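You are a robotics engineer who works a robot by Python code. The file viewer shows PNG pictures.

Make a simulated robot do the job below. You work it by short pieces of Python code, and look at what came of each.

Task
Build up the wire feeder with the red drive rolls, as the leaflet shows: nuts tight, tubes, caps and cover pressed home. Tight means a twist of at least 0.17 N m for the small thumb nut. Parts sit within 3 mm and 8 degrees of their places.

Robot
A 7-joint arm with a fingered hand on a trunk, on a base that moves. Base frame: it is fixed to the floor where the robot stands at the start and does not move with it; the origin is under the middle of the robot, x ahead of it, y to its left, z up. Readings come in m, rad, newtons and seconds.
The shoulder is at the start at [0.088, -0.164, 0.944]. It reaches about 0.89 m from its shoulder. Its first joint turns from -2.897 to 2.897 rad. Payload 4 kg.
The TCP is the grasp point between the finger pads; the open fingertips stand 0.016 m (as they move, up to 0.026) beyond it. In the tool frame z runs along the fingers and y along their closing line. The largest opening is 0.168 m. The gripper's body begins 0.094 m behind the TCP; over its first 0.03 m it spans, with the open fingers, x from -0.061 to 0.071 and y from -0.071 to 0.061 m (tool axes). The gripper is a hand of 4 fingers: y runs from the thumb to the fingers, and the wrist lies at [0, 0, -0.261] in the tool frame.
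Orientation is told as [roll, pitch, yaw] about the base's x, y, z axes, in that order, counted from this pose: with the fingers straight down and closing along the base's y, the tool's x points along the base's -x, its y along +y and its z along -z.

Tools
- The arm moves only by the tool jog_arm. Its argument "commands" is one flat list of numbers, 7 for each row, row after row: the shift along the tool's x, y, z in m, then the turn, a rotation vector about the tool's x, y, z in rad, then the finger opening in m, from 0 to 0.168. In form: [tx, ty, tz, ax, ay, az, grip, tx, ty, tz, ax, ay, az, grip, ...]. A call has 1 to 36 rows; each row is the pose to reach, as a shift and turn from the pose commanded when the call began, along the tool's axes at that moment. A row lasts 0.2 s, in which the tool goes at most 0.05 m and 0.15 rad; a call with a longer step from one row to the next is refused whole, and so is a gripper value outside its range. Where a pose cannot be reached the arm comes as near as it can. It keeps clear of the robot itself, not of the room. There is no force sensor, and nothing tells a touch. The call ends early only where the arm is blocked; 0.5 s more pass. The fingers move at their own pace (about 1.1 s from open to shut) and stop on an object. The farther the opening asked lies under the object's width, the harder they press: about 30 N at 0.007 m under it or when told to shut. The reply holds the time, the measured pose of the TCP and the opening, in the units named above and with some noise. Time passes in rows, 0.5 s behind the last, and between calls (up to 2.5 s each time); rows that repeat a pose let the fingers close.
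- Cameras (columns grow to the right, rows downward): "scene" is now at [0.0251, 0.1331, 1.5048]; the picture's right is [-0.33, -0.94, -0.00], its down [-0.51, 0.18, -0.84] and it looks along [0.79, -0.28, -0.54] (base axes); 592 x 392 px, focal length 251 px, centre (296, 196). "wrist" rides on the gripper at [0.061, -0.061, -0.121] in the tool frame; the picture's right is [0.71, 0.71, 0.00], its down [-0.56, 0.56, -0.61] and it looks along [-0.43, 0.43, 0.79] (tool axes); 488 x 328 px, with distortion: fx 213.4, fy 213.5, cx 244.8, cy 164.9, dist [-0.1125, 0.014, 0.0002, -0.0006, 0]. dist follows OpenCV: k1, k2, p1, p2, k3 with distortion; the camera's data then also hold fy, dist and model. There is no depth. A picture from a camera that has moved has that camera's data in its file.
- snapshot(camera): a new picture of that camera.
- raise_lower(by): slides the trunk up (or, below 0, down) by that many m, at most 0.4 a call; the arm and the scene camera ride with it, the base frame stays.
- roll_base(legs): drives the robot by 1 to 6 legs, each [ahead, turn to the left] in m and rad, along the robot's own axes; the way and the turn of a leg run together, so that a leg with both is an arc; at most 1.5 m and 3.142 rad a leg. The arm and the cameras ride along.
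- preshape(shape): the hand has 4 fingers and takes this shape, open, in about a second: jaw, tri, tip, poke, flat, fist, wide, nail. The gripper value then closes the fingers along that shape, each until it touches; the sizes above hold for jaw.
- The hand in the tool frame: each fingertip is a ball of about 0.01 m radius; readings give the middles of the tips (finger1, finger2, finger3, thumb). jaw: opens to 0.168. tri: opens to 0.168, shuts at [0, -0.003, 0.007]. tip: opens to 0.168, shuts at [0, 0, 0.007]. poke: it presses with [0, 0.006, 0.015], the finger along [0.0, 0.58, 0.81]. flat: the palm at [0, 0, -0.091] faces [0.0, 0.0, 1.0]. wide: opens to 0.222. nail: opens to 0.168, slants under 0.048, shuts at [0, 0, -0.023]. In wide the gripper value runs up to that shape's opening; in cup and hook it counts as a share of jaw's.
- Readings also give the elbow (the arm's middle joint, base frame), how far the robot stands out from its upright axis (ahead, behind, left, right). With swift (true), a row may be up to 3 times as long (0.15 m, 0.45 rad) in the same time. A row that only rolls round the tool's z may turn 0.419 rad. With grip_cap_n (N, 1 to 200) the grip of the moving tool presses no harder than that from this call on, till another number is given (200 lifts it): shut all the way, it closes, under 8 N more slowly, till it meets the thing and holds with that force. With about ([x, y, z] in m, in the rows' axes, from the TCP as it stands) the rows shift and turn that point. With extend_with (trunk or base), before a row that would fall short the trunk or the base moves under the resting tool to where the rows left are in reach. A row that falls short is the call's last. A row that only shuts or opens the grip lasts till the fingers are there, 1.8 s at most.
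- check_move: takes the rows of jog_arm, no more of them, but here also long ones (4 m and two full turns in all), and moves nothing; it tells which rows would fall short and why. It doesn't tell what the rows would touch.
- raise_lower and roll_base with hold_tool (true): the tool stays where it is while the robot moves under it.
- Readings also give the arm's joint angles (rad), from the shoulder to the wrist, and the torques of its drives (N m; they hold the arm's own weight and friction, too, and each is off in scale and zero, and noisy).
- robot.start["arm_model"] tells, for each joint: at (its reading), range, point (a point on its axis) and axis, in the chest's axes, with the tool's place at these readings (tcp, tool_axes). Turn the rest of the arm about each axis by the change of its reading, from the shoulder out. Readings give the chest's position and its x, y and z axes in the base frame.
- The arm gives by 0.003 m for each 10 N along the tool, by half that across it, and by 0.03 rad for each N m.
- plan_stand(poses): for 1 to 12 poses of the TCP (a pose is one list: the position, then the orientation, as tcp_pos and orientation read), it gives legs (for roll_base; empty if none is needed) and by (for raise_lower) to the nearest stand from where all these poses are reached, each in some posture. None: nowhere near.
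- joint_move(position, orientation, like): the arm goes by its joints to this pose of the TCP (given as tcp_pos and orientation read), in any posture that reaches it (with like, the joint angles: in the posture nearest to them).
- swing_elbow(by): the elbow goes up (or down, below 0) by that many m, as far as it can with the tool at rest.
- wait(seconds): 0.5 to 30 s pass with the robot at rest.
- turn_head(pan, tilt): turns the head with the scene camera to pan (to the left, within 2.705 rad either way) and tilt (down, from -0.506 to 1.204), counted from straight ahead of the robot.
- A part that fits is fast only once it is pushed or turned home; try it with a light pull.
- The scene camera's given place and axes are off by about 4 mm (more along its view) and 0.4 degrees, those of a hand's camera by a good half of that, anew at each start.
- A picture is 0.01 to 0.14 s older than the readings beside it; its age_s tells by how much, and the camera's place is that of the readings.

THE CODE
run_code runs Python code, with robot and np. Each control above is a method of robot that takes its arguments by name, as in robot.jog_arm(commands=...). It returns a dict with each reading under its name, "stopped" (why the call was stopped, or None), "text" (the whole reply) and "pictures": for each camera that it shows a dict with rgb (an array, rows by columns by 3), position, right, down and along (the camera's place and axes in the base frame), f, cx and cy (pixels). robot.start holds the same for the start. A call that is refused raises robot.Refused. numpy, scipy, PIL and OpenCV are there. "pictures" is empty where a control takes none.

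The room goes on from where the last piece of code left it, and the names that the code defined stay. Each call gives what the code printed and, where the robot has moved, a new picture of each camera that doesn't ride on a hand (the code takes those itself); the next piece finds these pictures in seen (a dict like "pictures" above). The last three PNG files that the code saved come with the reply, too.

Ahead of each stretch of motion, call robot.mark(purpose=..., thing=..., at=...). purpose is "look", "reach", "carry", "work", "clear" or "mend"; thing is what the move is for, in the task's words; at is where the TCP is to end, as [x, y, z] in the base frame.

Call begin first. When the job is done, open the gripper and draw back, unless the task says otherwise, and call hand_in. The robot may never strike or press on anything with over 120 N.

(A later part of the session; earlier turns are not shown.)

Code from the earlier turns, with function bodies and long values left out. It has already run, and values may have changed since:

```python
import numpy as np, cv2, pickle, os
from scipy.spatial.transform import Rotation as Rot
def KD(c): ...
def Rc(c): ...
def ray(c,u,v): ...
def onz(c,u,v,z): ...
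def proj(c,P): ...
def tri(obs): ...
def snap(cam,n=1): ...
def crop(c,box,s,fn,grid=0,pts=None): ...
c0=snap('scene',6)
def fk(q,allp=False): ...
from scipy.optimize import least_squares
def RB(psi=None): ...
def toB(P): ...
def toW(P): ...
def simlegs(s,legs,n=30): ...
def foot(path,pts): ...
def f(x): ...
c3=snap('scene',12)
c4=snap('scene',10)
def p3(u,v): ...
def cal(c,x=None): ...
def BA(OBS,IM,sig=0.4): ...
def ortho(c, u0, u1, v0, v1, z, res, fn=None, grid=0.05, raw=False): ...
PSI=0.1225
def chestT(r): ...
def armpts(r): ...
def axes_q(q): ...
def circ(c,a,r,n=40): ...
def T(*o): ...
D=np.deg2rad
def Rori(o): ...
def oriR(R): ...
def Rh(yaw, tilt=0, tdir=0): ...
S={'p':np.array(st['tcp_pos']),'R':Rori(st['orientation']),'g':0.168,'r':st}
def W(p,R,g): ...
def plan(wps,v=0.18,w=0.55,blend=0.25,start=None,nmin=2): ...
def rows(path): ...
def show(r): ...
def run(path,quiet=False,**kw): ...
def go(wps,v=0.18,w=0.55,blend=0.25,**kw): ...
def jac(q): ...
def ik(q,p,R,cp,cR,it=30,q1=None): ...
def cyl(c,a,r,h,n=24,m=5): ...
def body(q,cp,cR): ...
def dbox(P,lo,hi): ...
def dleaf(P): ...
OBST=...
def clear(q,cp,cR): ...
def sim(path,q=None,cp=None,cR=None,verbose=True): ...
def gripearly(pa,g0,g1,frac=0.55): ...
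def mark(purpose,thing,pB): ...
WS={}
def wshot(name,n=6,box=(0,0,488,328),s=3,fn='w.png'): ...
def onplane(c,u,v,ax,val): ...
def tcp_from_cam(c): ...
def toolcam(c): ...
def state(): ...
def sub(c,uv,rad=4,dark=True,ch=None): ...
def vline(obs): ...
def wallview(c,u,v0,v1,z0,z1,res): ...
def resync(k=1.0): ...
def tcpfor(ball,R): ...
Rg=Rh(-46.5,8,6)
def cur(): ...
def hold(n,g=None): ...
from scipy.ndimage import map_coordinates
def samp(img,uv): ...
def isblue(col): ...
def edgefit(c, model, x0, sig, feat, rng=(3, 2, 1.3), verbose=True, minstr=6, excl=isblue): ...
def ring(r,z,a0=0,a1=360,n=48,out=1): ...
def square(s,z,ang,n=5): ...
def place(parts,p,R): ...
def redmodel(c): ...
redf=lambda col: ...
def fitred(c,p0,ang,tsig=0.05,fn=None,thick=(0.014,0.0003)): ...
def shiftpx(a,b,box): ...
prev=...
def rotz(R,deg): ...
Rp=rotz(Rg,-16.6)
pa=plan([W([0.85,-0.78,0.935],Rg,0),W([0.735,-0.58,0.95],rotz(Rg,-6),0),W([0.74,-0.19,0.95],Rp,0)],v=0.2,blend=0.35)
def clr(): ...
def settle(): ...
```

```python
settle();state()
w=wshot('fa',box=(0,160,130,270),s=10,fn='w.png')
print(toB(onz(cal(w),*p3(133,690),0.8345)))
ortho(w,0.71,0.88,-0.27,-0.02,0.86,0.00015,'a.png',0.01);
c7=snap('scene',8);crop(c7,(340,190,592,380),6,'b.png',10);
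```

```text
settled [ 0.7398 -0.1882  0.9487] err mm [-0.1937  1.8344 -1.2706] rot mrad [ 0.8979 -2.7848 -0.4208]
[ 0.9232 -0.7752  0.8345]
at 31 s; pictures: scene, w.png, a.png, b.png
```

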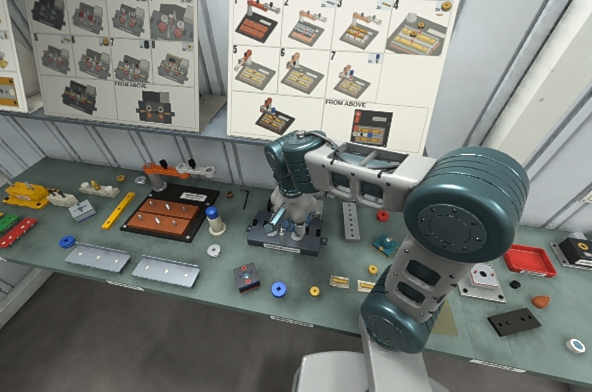

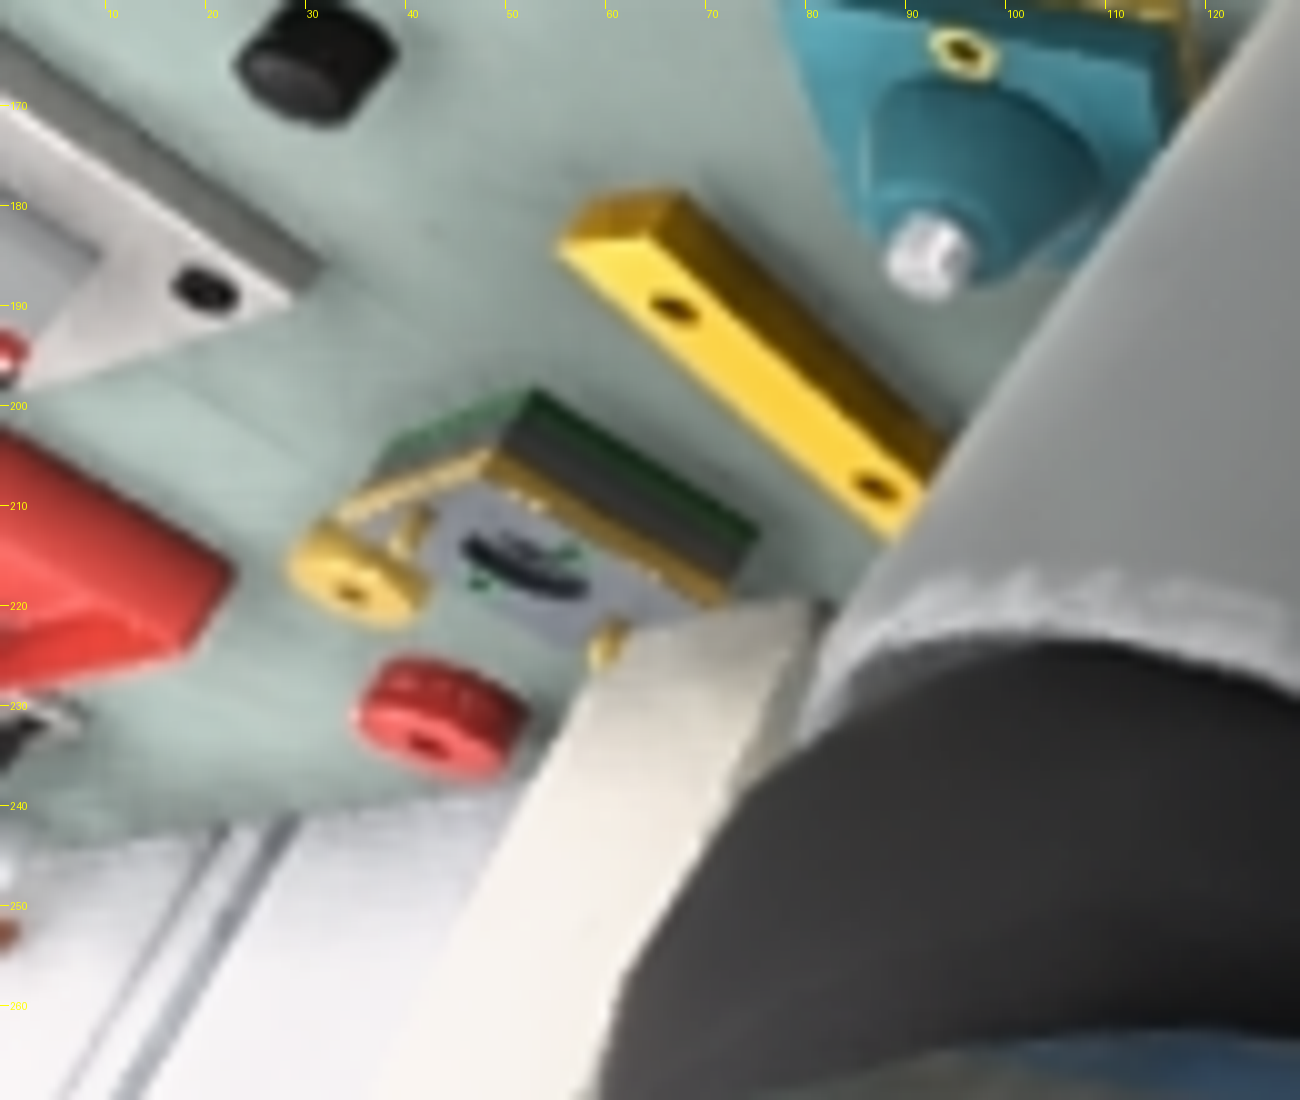

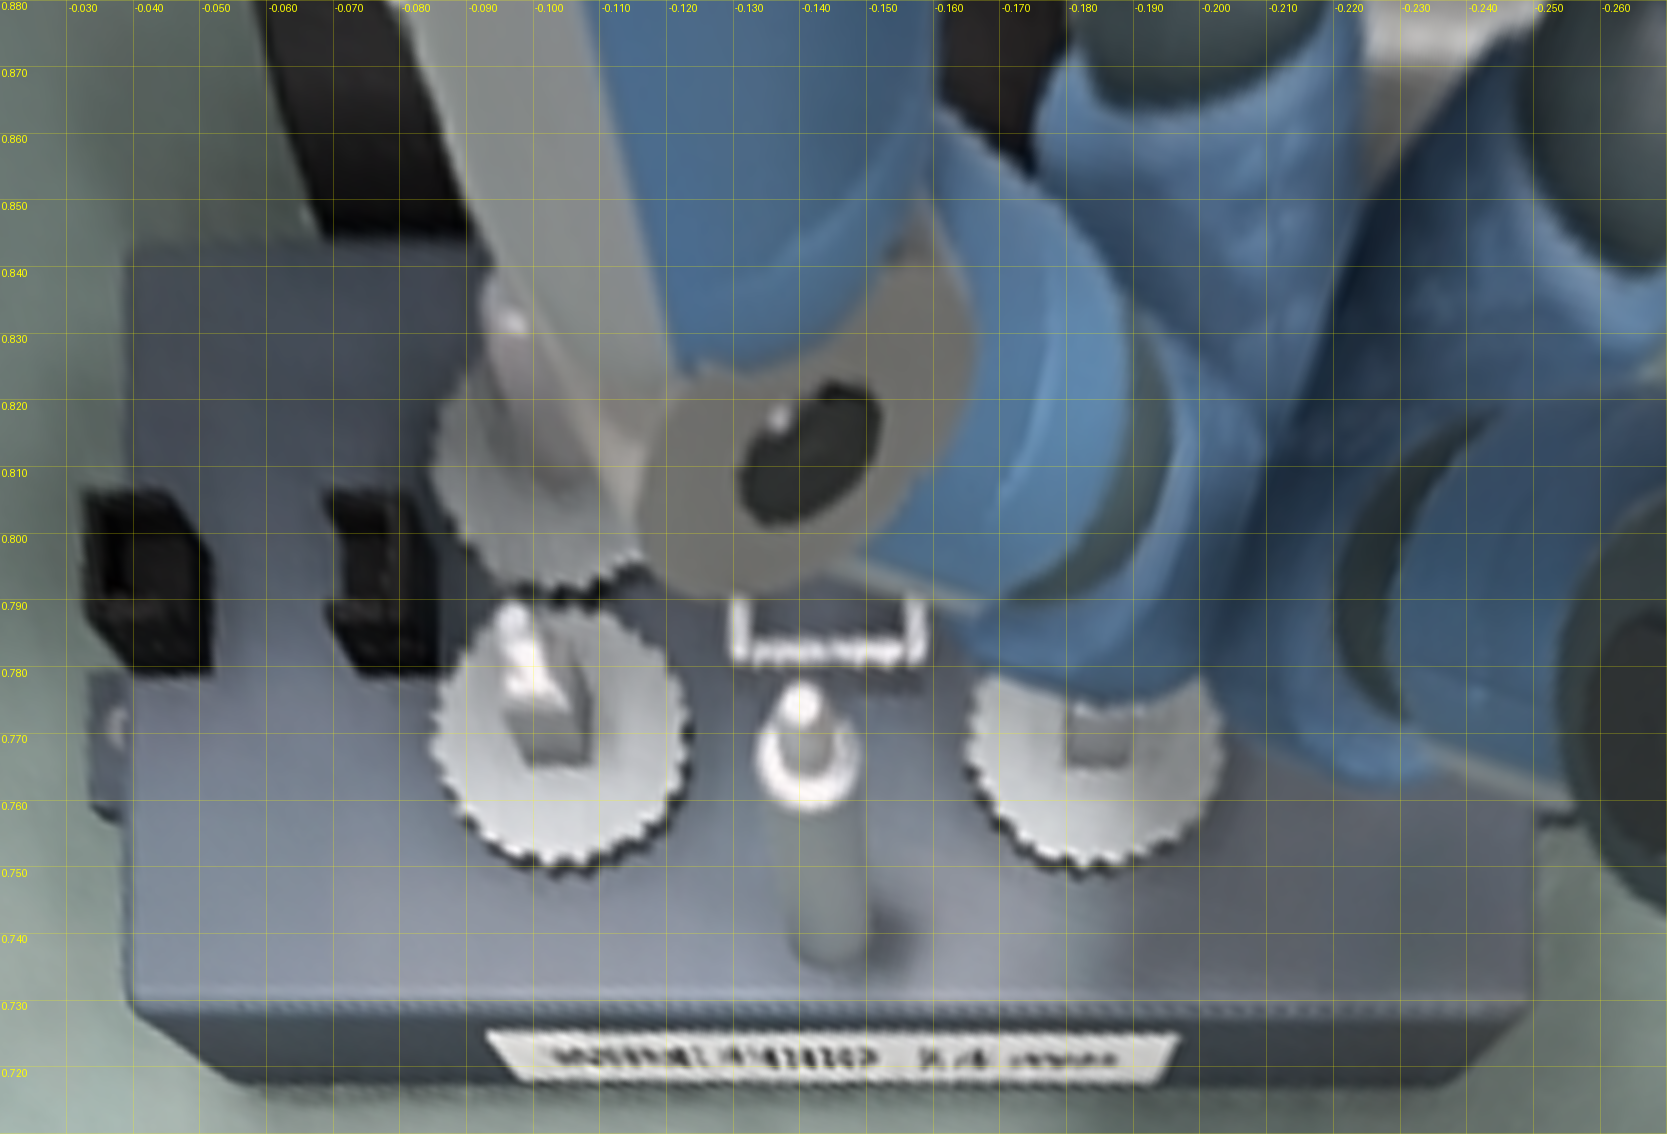

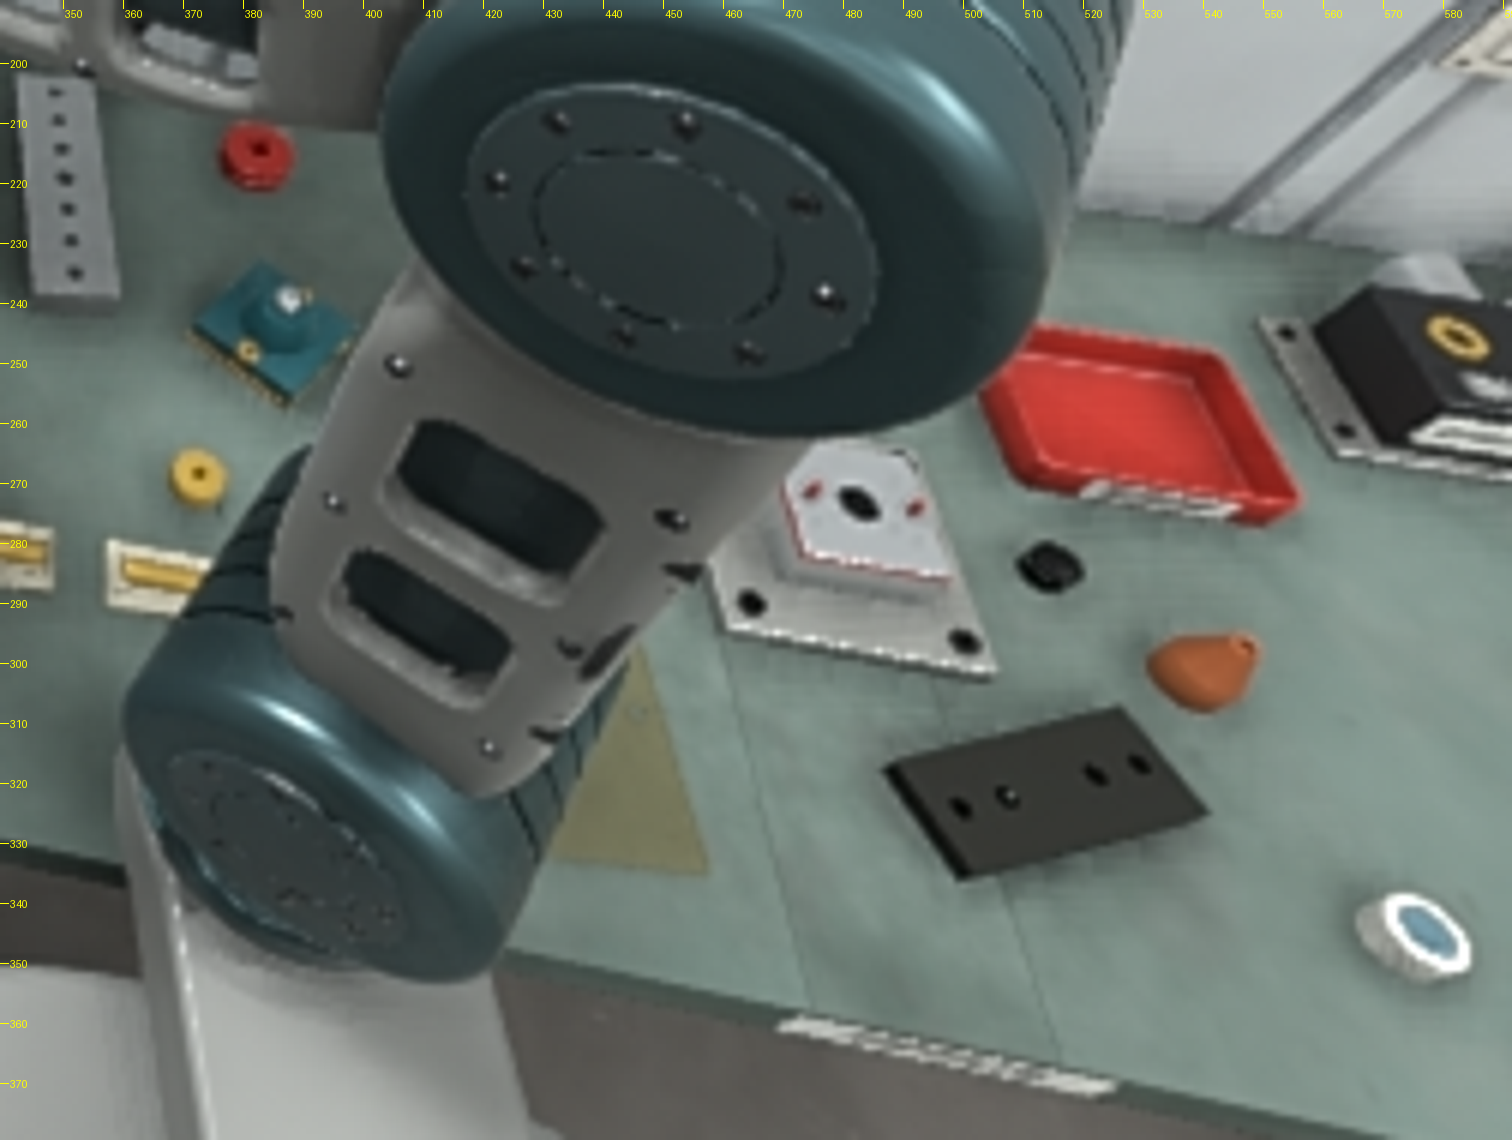

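```python
show(S['r'])
print('red2 now',toB(onz(cal(w),42,233.7,0.8345)),'nutC',toB(onz(cal(w),34.5,218.8,0.8355)))
cp,cR=chestT(S['r']);q=np.array(S['r']['joint angles'])
B=body(q,cp,cR)
p,Rt,pts=armpts(S['r']);ax=[cR@a for a in axes_q(q)]
Q=[circ(pts[2]+s*0.055*ax[2],ax[2],0.055) for s in(-1,1)]+[circ(pts[3]+s*0.05*ax[3],ax[3],0.05) for s in(-1,1)]+[circ(pts[5]+s*0.036*ax[5],ax[5],0.032) for s in(-1,1)]+[circ(pts[4]+s*0.037*ax[4],ax[4],0.038) for s in(-1,1)]
Q+=[B['cable'],toW(np.array([[0.79,v,z] for v in np.arange(-0.458,0.3,0.02) for z in (1.150,1.162)]))]
crop(c7,(170,100,540,392),5,'a.png',20,proj(cal(c7),np.vstack(Q)))
def chest_at(u,v,head,z): return toW([u,v,z]),Rot.from_euler('z',PSI+head).as_matrix()
print('chestB',toB(cp))
for dz in (-0.1,-0.15,-0.2,-0.25):
    cp2,cR2=chest_at(0.28,-0.485,np.pi/2,1.0233+dz)
    for q1 in (1.3,1.7,2.1):
        qq,e=ik([q1,0,0.6,1.0,0,1.4,-0.5],toW([0.9256,-0.449,0.838]),Rh(-45,4),cp2,cR2,80,q1)
        print(dz,qq,round(e,4),{o:(round(d,3),k) for o,(d,k) in clear(qq,cp2,cR2).items() if d<0.05 and o!='wall'})
```

```text
t 30.9 tcpB [ 0.7401 -0.1902  0.9502] err [ 0.1096 -0.1619  0.2   ] rot [-1.0686 -0.4904 -1.4835] w 0.0 stop None
  q [-0.169, -0.88, -0.084, 2.066, 0.295, 1.096, 0.318] tau [0.02, -0.06, -4.94, -8.33, 0.25, -0.08, -0.02] chest z 1.0231
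  tips [[0.0099, 0.0006, 0.008], [-0.0001, 0.0089, 0.008], [-0.0099, 0.0001, 0.0085], [-0.0001, -0.0087, 0.0077]]
red2 now [ 0.9392 -0.8077  0.8345] nutC [ 0.8764 -0.742   0.8355]
chestB [ 0.3194 -0.4503  1.0231]
-0.1 [ 1.3     0.4232  0.6341  1.1143 -0.0434  1.324  -0.8953] 0.0 {'shelf': (-0.008, 'cable'), 'leaf': (-0.006, 'cable'), 'bench': (0.041, 'j2')}
-0.1 [ 1.7    -0.1231  0.5871  1.1907 -0.0017  1.2941 -0.7898] 0.0 {'shelf': (-0.009, 'j5'), 'leaf': (-0.001, 'fore'), 'bench': (0.036, 'j2')}
-0.1 [ 2.1    -0.6592  0.7161  0.9778  0.0471  1.3784 -0.7019] 0.0 {'shelf': (-0.006, 'cable'), 'leaf': (0.009, 'cable')}
-0.15 [ 1.3     0.4473  0.6515  0.9121 -0.1972  1.5082 -0.7647] 0.0 {'shelf': (0.003, 'cable'), 'leaf': (0.014, 'cable'), 'bench': (0.039, 'j3')}
-0.15 [ 1.7    -0.1226  0.5883  1.0153 -0.0048  1.4683 -0.7872] 0.0 {'shelf': (-0.001, 'cable'), 'leaf': (0.01, 'cable'), 'bench': (0.036, 'j2')}
-0.15 [ 2.1    -0.6984  0.7305  0.7803  0.2976  1.5616 -0.9141] 0.0105 {'shelf': (0.008, 'cable'), 'leaf': (0.019, 'cable')}
-0.2 [ 1.3     0.408   0.7454  0.5724  0.0522  1.7549 -0.9736] 0.0 {'shelf': (0.018, 'j6'), 'leaf': (0.029, 'j6'), 'bench': (0.011, 'upper')}
-0.2 [ 1.7    -0.1239  0.6543  0.7296  0.0033  1.688  -0.7939] 0.0 {'shelf': (0.018, 'cable'), 'leaf': (0.029, 'cable'), 'bench': (0.019, 'upper')}
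-0.2 [ 2.1    -0.6489  0.927   0.2508 -0.0206  1.8946 -0.6466] 0.0125 {'shelf': (0.022, 'j6'), 'leaf': (0.033, 'j6'), 'bench': (0.014, 'upper')}
-0.25 [ 1.3     0.4137  0.876   0.1775  0.0163  2.0071 -0.9423] 0.0235 {'shelf': (0.03, 'j6'), 'leaf': (0.041, 'j6'), 'bench': (-0.024, 'upper')}
-0.25 [ 1.7    -0.1235  0.7312  0.436   0.001   1.8805 -0.7919] 0.0415 {'shelf': (0.027, 'j6'), 'leaf': (0.038, 'j6'), 'bench': (-0.009, 'upper')}
-0.25 [ 2.1    -0.6496  0.7637  0.4208 -0.0156  1.8679 -0.6512] 0.0378 {'shelf': (0.038, 'j6'), 'leaf': (0.049, 'j6'), 'bench': (-0.013, 'upper')}
at 31 s; pictures: a.png
```

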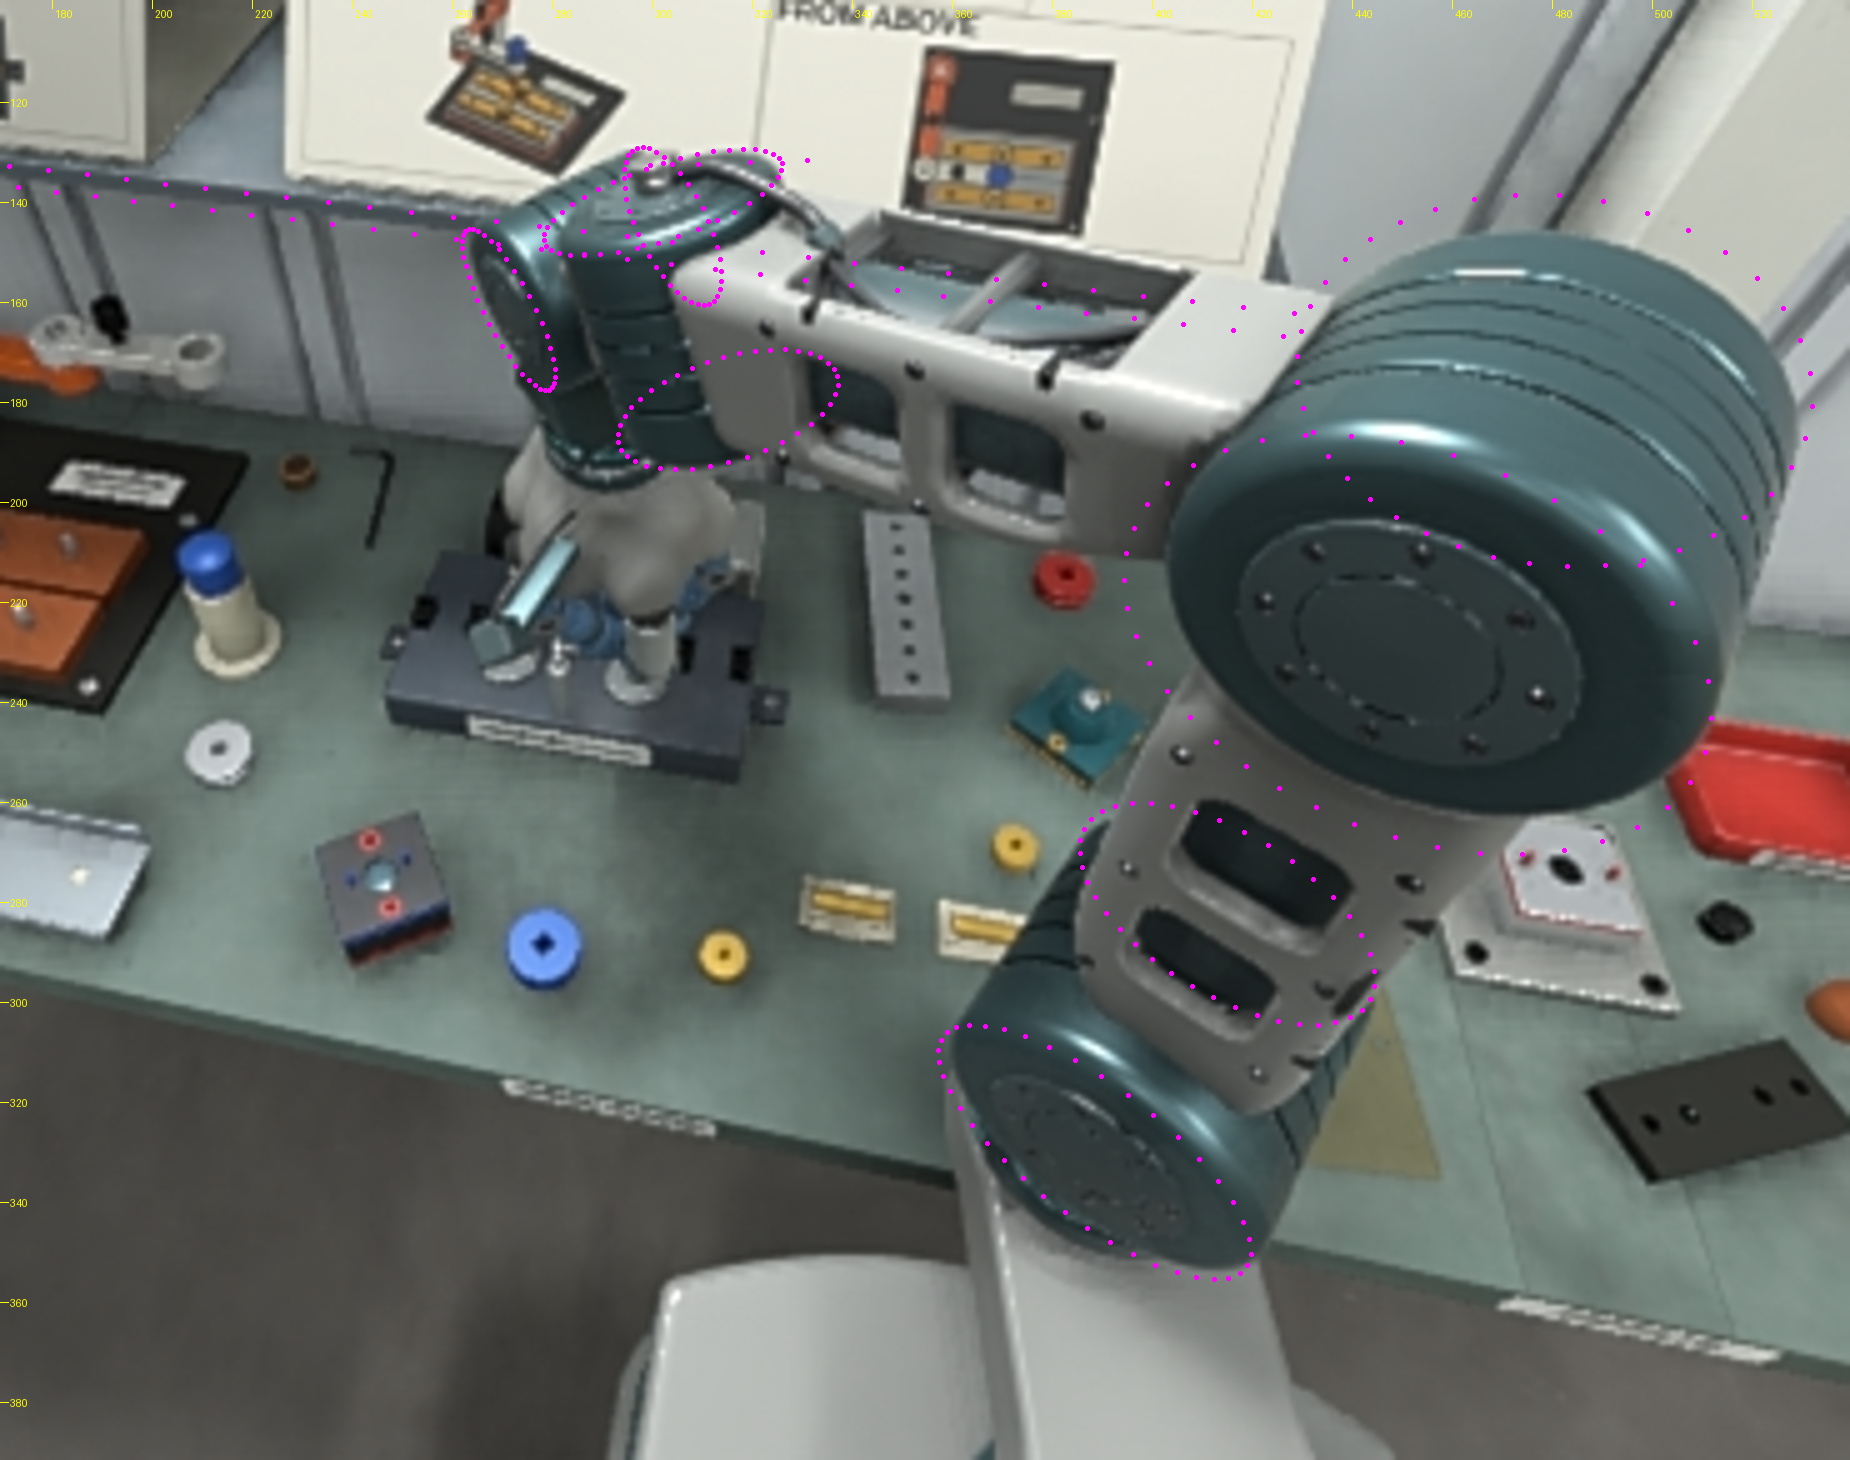

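```python
def body(q,cp,cR):
    p,R,pts=fk(q,True);ax=[cR@a for a in axes_q(q)];p=cp+cR@p;R=cR@R;pts=[cp+cR@x for x in pts]
    fa=np.cross(ax[3],ax[4]);fa*=np.sign(fa@(pts[4]-pts[3]))
    ua=pts[3]-pts[2];fd=(pts[4]-pts[3])/np.linalg.norm(pts[4]-pts[3])
    up=-ax[4]*np.sign(-ax[4]@(pts[4]-pts[3]))
    return {'j6':cyl(pts[5],ax[5],0.032,0.036,48),'j5':cyl(pts[4],ax[4],0.037,0.036),'cable':np.array([pts[4]+up*0.047,pts[4]+up*0.046-fa*0.025,pts[4]+up*0.03-fa*0.055]),
     'fore':cyl(pts[4]-fd*0.1,fd,0.042,0.07,16,17),'elbow':cyl(pts[3],ax[3],0.047,0.05),'upper':cyl(pts[2]+ua/2,ua/np.linalg.norm(ua),0.046,0.09,24,9),
     'j3':cyl(pts[2],ax[2],0.055,0.057),'j2':cyl(pts[1]-np.array([0,0,0.03]),[0,0,1],0.06,0.05),
     'neck':cyl(p-R[:,2]*0.19,R[:,2],0.033,0.045,32,10),
     'palm':np.vstack([cyl(p+R@np.array([x,y,-0.11]),R[:,2],0.015,0.025,12,3) for x,y in((.043,0),(-.043,0),(0,.043),(0,-.043))]),
     'knuckle':np.vstack([cyl(p+R@np.array([x*0.067,y*0.067,-0.047]),R@np.array([-y,x,0]),0.011,0.010,12,2) for x,y in((1,0),(-1,0),(0,1),(0,-1))]),
     'cam':cyl(p+R@np.array([0.061,-0.061,-0.13]),R[:,2],0.018,0.015,12,3)}
OBST['wall']=lambda P:0.986-P[:,0]
OBST['shelf']=lambda P:dbox(P,[0.788,-0.460,1.150],[1.1,1.1,1.163])
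OBST['bench']=lambda P:dbox(P,[0.541,-2,0.78],[1.1,1.1,0.822])
for vb in (-0.62,-0.72,-0.8):
    cp2,cR2=chest_at(0.28,vb,np.pi/2,1.0233)
    for q1 in (1.0,1.3,1.6,1.9):
      for dz in (0,0.012):
        qq,e=ik([q1,0,0.6,1.0,0,1.2,-0.5],toW([0.9256,-0.449,0.838+dz]),Rh(-45,4,20),cp2,cR2,80,q1)
        print(vb,dz,qq.round(2),round(e,4),{o:(round(d,3),k) for o,(d,k) in clear(qq,cp2,cR2).items() if d<0.03})
```

```text
-0.62 0 [ 1.    0.55  0.8   1.19 -0.05  1.09 -0.72] 0.0 {'shelf': (-0.006, 'j5'), 'leaf': (-0.011, 'j5'), 'wall': (0.001, 'knuckle')}
-0.62 0.012 [ 1.    0.55  0.78  1.17 -0.05  1.12 -0.72] 0.0 {'shelf': (-0.006, 'fore'), 'leaf': (-0.017, 'j5'), 'wall': (0.001, 'knuckle')}
-0.62 0 [ 1.3   0.15  0.73  1.32 -0.03  1.03 -0.64] 0.0 {'shelf': (-0.006, 'j5'), 'leaf': (-0.011, 'j5'), 'wall': (0.001, 'knuckle')}
-0.62 0.012 [ 1.3   0.15  0.71  1.3  -0.03  1.06 -0.63] 0.0 {'shelf': (-0.006, 'j5'), 'leaf': (-0.016, 'j5'), 'wall': (0.001, 'knuckle')}
-0.62 0 [ 1.6  -0.26  0.74  1.29 -0.02  1.04 -0.54] 0.0 {'shelf': (-0.006, 'fore'), 'leaf': (-0.007, 'j5'), 'wall': (0.001, 'knuckle')}
-0.62 0.012 [ 1.6  -0.26  0.72  1.28 -0.02  1.07 -0.54] 0.0 {'shelf': (-0.005, 'j5'), 'leaf': (-0.012, 'j5'), 'wall': (0.001, 'knuckle')}
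-0.62 0 [ 1.9  -0.65  0.84  1.12 -0.    1.11 -0.46] 0.0 {'shelf': (-0.006, 'j5'), 'leaf': (-0.001, 'j5'), 'wall': (0.001, 'knuckle')}
-0.62 0.012 [ 1.9  -0.65  0.82  1.11 -0.    1.15 -0.46] 0.0 {'shelf': (-0.006, 'j5'), 'leaf': (-0.007, 'j5'), 'wall': (0.001, 'knuckle')}
-0.72 0 [ 1.    0.34  0.86  1.08 -0.02  1.13 -0.54] 0.0 {'shelf': (-0.006, 'j5'), 'leaf': (-0.004, 'j5'), 'wall': (0.001, 'knuckle')}
-0.72 0.012 [ 1.    0.34  0.84  1.06 -0.02  1.17 -0.54] 0.0 {'shelf': (-0.006, 'fore'), 'leaf': (-0.01, 'j5'), 'wall': (0.001, 'knuckle')}
-0.72 0 [ 1.3  -0.06  0.83  1.14 -0.    1.11 -0.45] 0.0 {'shelf': (-0.005, 'j5'), 'leaf': (-0.002, 'j5'), 'wall': (0.001, 'knuckle')}
-0.72 0.012 [ 1.3  -0.06  0.81  1.12 -0.    1.14 -0.45] 0.0 {'shelf': (-0.006, 'j5'), 'leaf': (-0.007, 'j5'), 'wall': (0.001, 'knuckle')}
-0.72 0 [ 1.6  -0.46  0.89  1.03  0.01  1.16 -0.37] 0.0 {'shelf': (-0.005, 'j5'), 'leaf': (0.002, 'j5'), 'wall': (0.001, 'knuckle')}
-0.72 0.012 [ 1.6  -0.46  0.87  1.01  0.01  1.19 -0.37] 0.0 {'shelf': (-0.005, 'j5'), 'leaf': (-0.002, 'j5'), 'wall': (0.001, 'knuckle')}
-0.72 0 [ 1.9  -0.84  1.09  0.65  0.05  1.33 -0.32] 0.0 {'shelf': (0.002, 'j5'), 'leaf': (0.013, 'j5'), 'wall': (0.001, 'knuckle')}
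-0.72 0.012 [ 1.9  -0.84  1.09  0.62  0.05  1.37 -0.33] 0.0 {'shelf': (-0.006, 'j5'), 'leaf': (0.006, 'j5'), 'wall': (0.001, 'knuckle')}
-0.8 0 [ 1.    0.19  1.    0.82  0.01  1.25 -0.41] 0.0 {'shelf': (-0.004, 'j5'), 'leaf': (0.006, 'j5'), 'wall': (0.001, 'knuckle')}
-0.8 0.012 [ 1.    0.19  0.99  0.8   0.01  1.28 -0.41] 0.0 {'shelf': (-0.006, 'j5'), 'leaf': (-0.001, 'j5'), 'wall': (0.001, 'knuckle')}
-0.8 0 [ 1.3  -0.21  1.    0.82  0.03  1.25 -0.33] 0.0 {'shelf': (-0.003, 'j5'), 'leaf': (0.007, 'j5'), 'wall': (0.001, 'knuckle')}
-0.8 0.012 [ 1.3  -0.21  0.99  0.8   0.03  1.28 -0.34] 0.0 {'shelf': (-0.006, 'j5'), 'leaf': (0.002, 'j5'), 'wall': (0.001, 'knuckle')}
-0.8 0 [ 1.6  -0.6   1.21  0.43  0.11  1.43 -0.32] 0.0 {'shelf': (0.01, 'j5'), 'leaf': (0.02, 'j5'), 'wall': (0.001, 'knuckle')}
-0.8 0.012 [ 1.6  -0.62  1.26  0.29  0.24  1.52 -0.44] 0.0034 {'shelf': (0.005, 'j5'), 'leaf': (0.015, 'j5'), 'wall': (0.003, 'knuckle')}
-0.8 0 [ 1.9  -0.95  1.24  0.44  0.    1.45 -0.16] 0.0873 {}
-0.8 0.012 [ 1.9  -0.93  1.21  0.41 -0.12  1.47 -0.06] 0.0666 {'shelf': (0.013, 'j6'), 'leaf': (0.023, 'j6')}
at 31 s; pictures: none, as the robot has not moved
```

```python
T((c3,388.5,262.3),(c0,335.4,201.2),(c4,229,285),(WS['fa'],92.5,185))
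mark('mend','red drive roll',cur())
r=robot.roll_base(legs=[[-0.060,1.567]],hold_tool=True);S['r']=r
show(r);clr();print('chestB',toB(chestT(r)[0]),np.rad2deg(np.arctan2(r['chest axes'][0][1],r['chest axes'][0][0])-PSI))
state()
w=wshot('fb',fn=None)
print('shift',shiftpx(WS['fa'],w,(290,60,400,115)))
print(r['text'])
```

```text
[ 0.8063 -0.4537  0.8574] [[0.0, -0.0], [-0.0, 0.0], [-0.2, -0.3], [-0.4, -0.7]]
t 43.8 tcpB [ 0.7451 -0.1993  0.9495] err [ 5.1252 -9.3436 -0.5   ] rot [  1.6008  -1.3902 -17.3148] w 0.0 stop None
  q [1.091, -0.119, 0.04, 1.929, 0.202, 1.061, -0.052] tau [0.03, 0.06, -5.87, -8.66, 0.1, -0.17, -0.04] chest z 1.0237
  tips [[0.0099, 0.0006, 0.008], [-0.0001, 0.0089, 0.008], [-0.0099, 0.0001, 0.0085], [-0.0001, -0.0087, 0.0077]]
{'shelf': (0.0385, 'neck'), 'leaf': (0.0356, 'neck')}
chestB [ 0.2798 -0.49    1.0237] 88.92789261146913
settled [ 0.7448 -0.1978  0.9489] err mm [ 4.8067 -7.829  -1.1075] rot mrad [  1.9621  -3.7832 -19.4953]
shift [ 9.1765 -8.0538]
clock: 43.8
tcp_pos: [0.7639, -0.1068, 0.9495]
orientation: [0.113, -0.084, -1.001]
width: 0.0
shape: jaw
fingertips: [[0.0099, 0.0006, 0.008], [-0.0001, 0.0089, 0.008], [-0.0099, 0.0001, 0.0085], [-0.0001, -0.0087, 0.0077]]
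joint angles: [1.091, -0.119, 0.04, 1.929, 0.202, 1.061, -0.052]
joint torques: [0.03, 0.06, -5.87, -8.66, 0.1, -0.17, -0.04]
elbow: [0.5088, -0.2661, 1.2851]
trunk travel left (down, up): [-0.508, 0.082]
robot x, y, heading: [0.3384, -0.4505, 1.673]
stands out: [0.36, 0.26, 0.267, 0.51]
chest position: [0.3376, -0.4521, 1.0237]
chest axes: [[-0.1036, 0.9946, 0.0001], [-0.9946, -0.1036, 0.0001], [0.0001, -0.0001, 1.0]]
head pan, tilt: [0.202, 0.801]
at 44 s; pictures: scene
```

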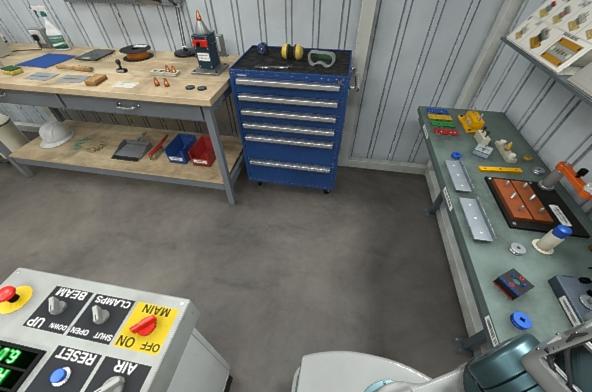

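```python
def sync():
    r=S['r'];S['p']=np.array(r['tcp_pos']);S['R']=Rori(r['orientation'])
sync()
pre=[0.862,-0.449,0.905]
pa=gripearly(plan([W([0.79,-0.36,0.935],Rh(-52,20),0.06),W(pre,Rh(-45,30),0.06)],v=0.18,blend=0.3),0,0.06,0.7)
qe=sim(pa)
cp,cR=chestT(S['r'])
for dz in (-0.06,-0.12,-0.19):
    qe,e=ik(qe,*pa[-1][:2],cp+[0,0,dz],cR);print(qe.round(2),{o:(round(d,3),k) for o,(d,k) in clear(qe,cp+[0,0,dz],cR).items() if d<0.05})
mark('reach','red drive roll',pre)
robot.turn_head(pan=-1.45,tilt=0.55)
r=run(pa);clr()
```

```text
n 12 q [ 1.6336 -0.0588  0.021   2.239  -0.0121  0.358  -0.8008] e 0.0 {'shelf': (0.0271, 'j6', 11), 'leaf': (0.0248, 'j6', 10)}
[ 1.63 -0.06 -0.08  2.12 -0.01  0.58 -0.8 ] {'shelf': (0.027, 'j6'), 'leaf': (0.025, 'j6'), 'bench': (0.035, 'j2')}
[ 1.63 -0.06 -0.14  1.97 -0.02  0.79 -0.79] {'shelf': (0.027, 'j6'), 'leaf': (0.025, 'j6'), 'bench': (0.035, 'j2')}
[ 1.63 -0.05 -0.14  1.73 -0.03  1.03 -0.79] {'shelf': (0.028, 'j6'), 'leaf': (0.025, 'j6'), 'bench': (0.036, 'j2')}
t 48.9 tcpB [ 0.8605 -0.4511  0.9031] err [-1.4769 -2.1313 -1.9   ] rot [-0.2323 -0.6992 -2.2853] w 0.0597 stop None
  q [1.611, -0.021, 0.016, 2.251, -0.019, 0.351, -0.812] tau [-0.63, 0.01, -5.82, -7.96, 0.13, -0.88, -0.01] chest z 1.0237
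  tips [[0.0392, 0.0006, 0.0078], [0.0, 0.0387, 0.0068], [-0.0391, 0.0004, 0.0064], [0.0002, -0.0397, 0.0074]]
{'shelf': (0.0293, 'j6'), 'leaf': (0.0266, 'j6')}
at 49 s; pictures: scene
```

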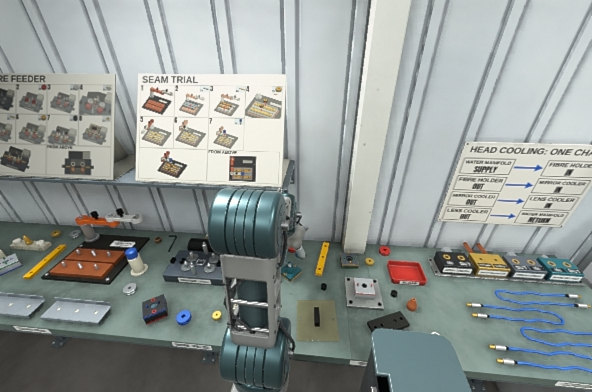

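```python
w=wshot('r1a',fn=None);state()
mark('reach','red drive roll',cur())
r=robot.raise_lower(by=-0.19,hold_tool=True);S['r']=r;show(r);clr();state()
w=wshot('r1b')
ortho(w,0.87,0.99,-0.51,-0.39,0.834,0.00012,'a.png',0.01);
```

```text
settled [ 0.8611 -0.4503  0.9028] err mm [-0.9019 -1.2911 -2.2284] rot mrad [-1.2292 -0.3997 -2.8579]
t 52.2 tcpB [ 0.8592 -0.4508  0.905 ] err [-2.842  -1.7617  0.    ] rot [-0.2323 -0.6992 -2.2853] w 0.0597 stop None
  q [1.632, -0.052, -0.154, 1.744, -0.026, 1.028, -0.787] tau [-0.07, 0.04, -4.62, -9.15, 0.04, -0.93, -0.06] chest z 0.837
  tips [[0.0392, 0.0006, 0.0078], [0.0, 0.0387, 0.0068], [-0.0391, 0.0004, 0.0064], [0.0002, -0.0397, 0.0074]]
{'shelf': (0.0292, 'neck'), 'leaf': (0.0268, 'j6'), 'bench': (0.0345, 'j2')}
settled [ 0.861  -0.4506  0.9041] err mm [-0.9959 -1.631  -0.9111] rot mrad [ 0.5095 -1.2731 -3.3261]
at 52 s; pictures: scene, w.png, a.png
```

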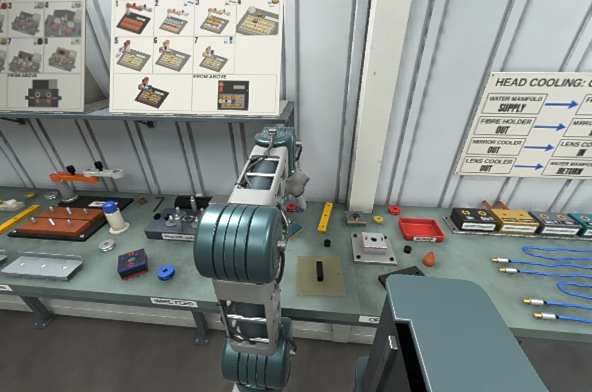

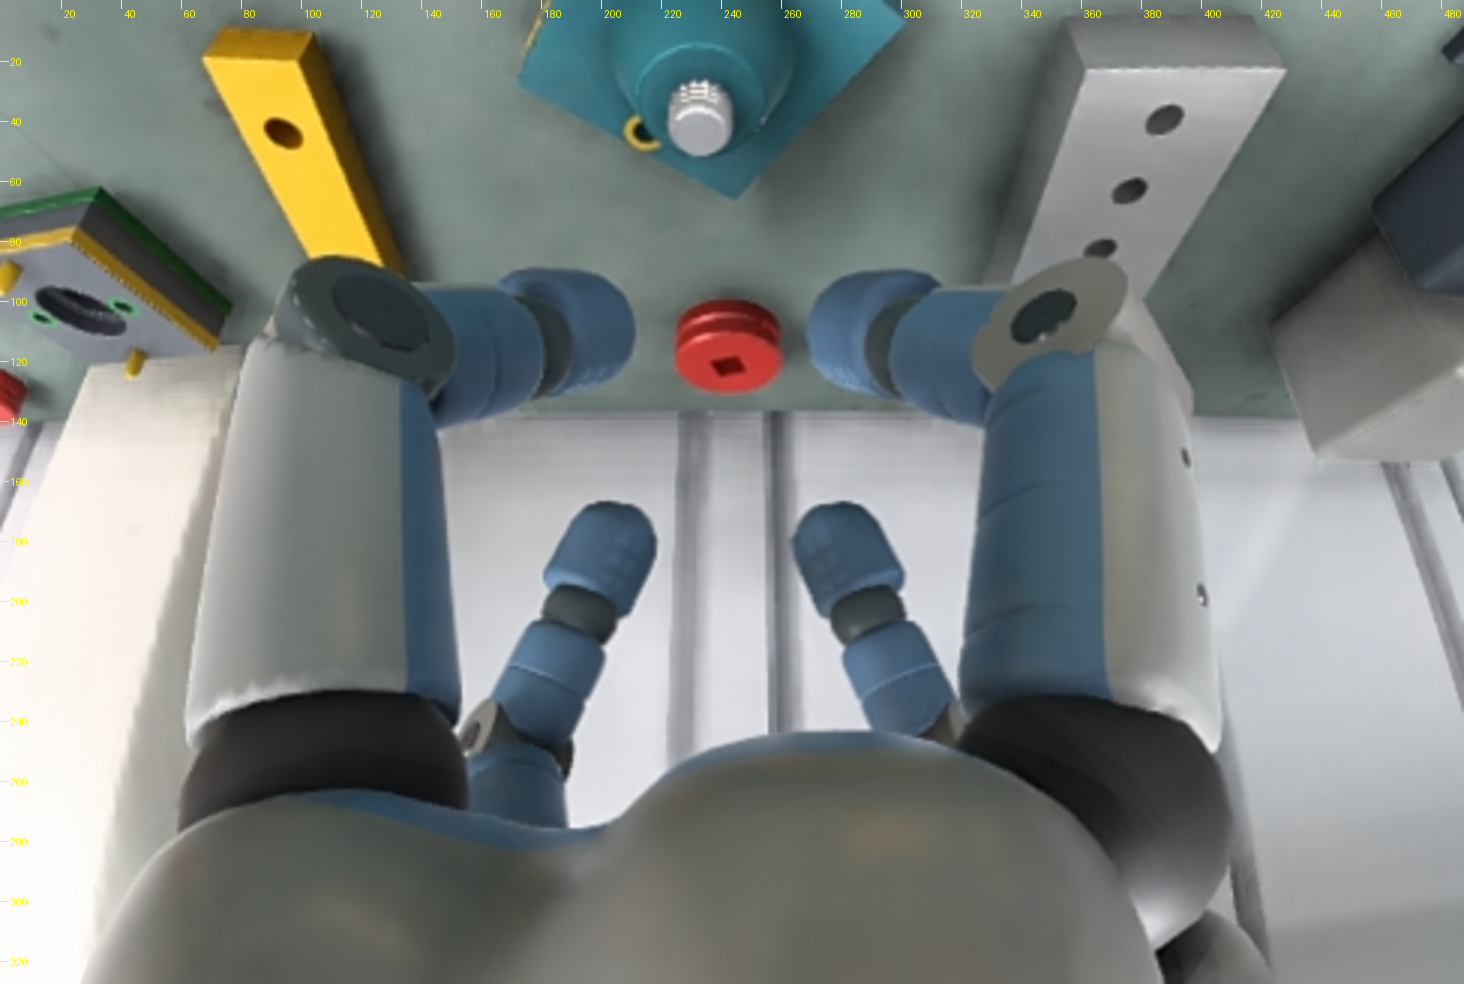

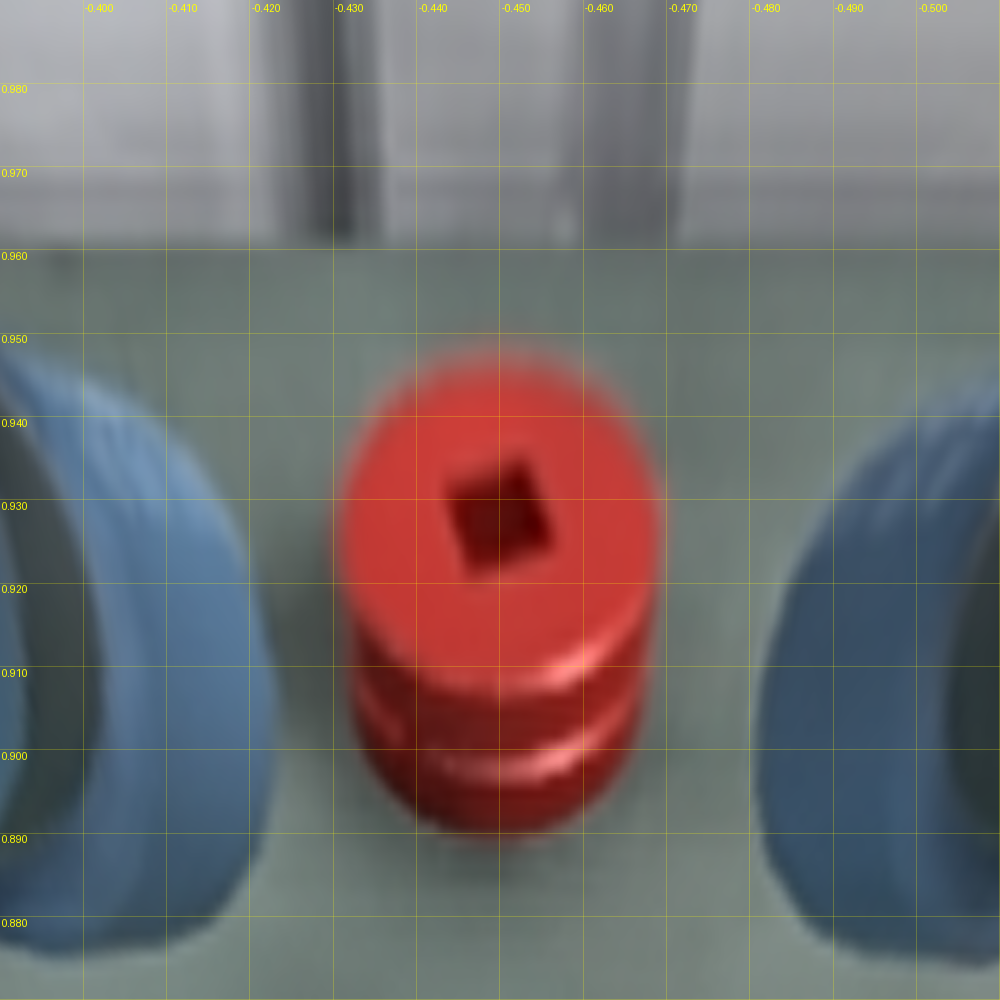

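```python
S['p']=S['p']+toW([-0.0015,-0.0016,-0.0005]);S['R']=Rot.from_rotvec(toW([0,-0.0008,-0.0025])).as_matrix()@S['R']
Rg=Rh(-45,4.5,3);pg=np.array([0.9255,-0.4497,0.837])
pa=plan([W([0.895,-0.4497,0.868],Rh(-45,24),0.06),W([0.916,-0.4497,0.850],Rh(-45,13,2),0.056)],v=0.08,w=0.3,blend=0.2)
pb=plan([W(pg,Rg,0.052)],v=0.05,w=0.25,start=pa[-1])
sim(pa);sim(pa+pb)
mark('reach','red drive roll',pg)
r=run(pa);clr();state()
w=wshot('r1c',box=(150,70,340,230),s=6)
fitred(w,[0.927,-0.4497,0.834],17,0.001,thick=(0.014,0.001));
```

```text
n 9 q [ 1.6254 -0.0414  0.3498  1.2315 -0.0645  1.3336 -0.7538] e 0.0 {'shelf': (0.005, 'cable', 8), 'leaf': (0.0088, 'cable', 7), 'wall': (0.0196, 'knuckle', 8), 'bench': (0.0343, 'j2', 4)}
n 15 q [ 1.8148 -0.3142  0.6296  0.8243  0.0019  1.6092 -0.7367] e 0.0 {'shelf': (0.0001, 'cable', 10), 'leaf': (0.0088, 'cable', 7), 'wall': (0.0021, 'knuckle', 14), 'bench': (0.0343, 'j2', 4)}
t 54.5 tcpB [ 0.9147 -0.4496  0.8513] err [-1.2888  0.0584  1.3   ] rot [ 0.4716 -3.311   2.2571] w 0.0566 stop None
  q [1.62, -0.031, 0.346, 1.232, -0.073, 1.333, -0.75] tau [0.43, 0.08, -8.49, -9.04, -0.07, -0.23, 0.01] chest z 0.8371
  tips [[0.0362, 0.0005, 0.0077], [0.0001, 0.037, 0.0061], [-0.037, -0.0003, 0.0072], [0.0003, -0.0372, 0.0064]]
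{'shelf': (0.006, 'cable'), 'leaf': (0.0099, 'cable'), 'wall': (0.0198, 'knuckle'), 'bench': (0.0342, 'j2')}
settled [ 0.9154 -0.4492  0.8489] err mm [-0.6477  0.5101 -1.0925] rot mrad [ 0.3126 -4.2048  0.5477]
pts 80 / 80 rms 0.21
top [ 0.9305 -0.4503  0.8309] tilt [0. 0.] ang 19.1 [0.0112 0.0161] in tool [-0.0084  0.0066  0.021 ]
at 54 s; pictures: scene, w.png
```

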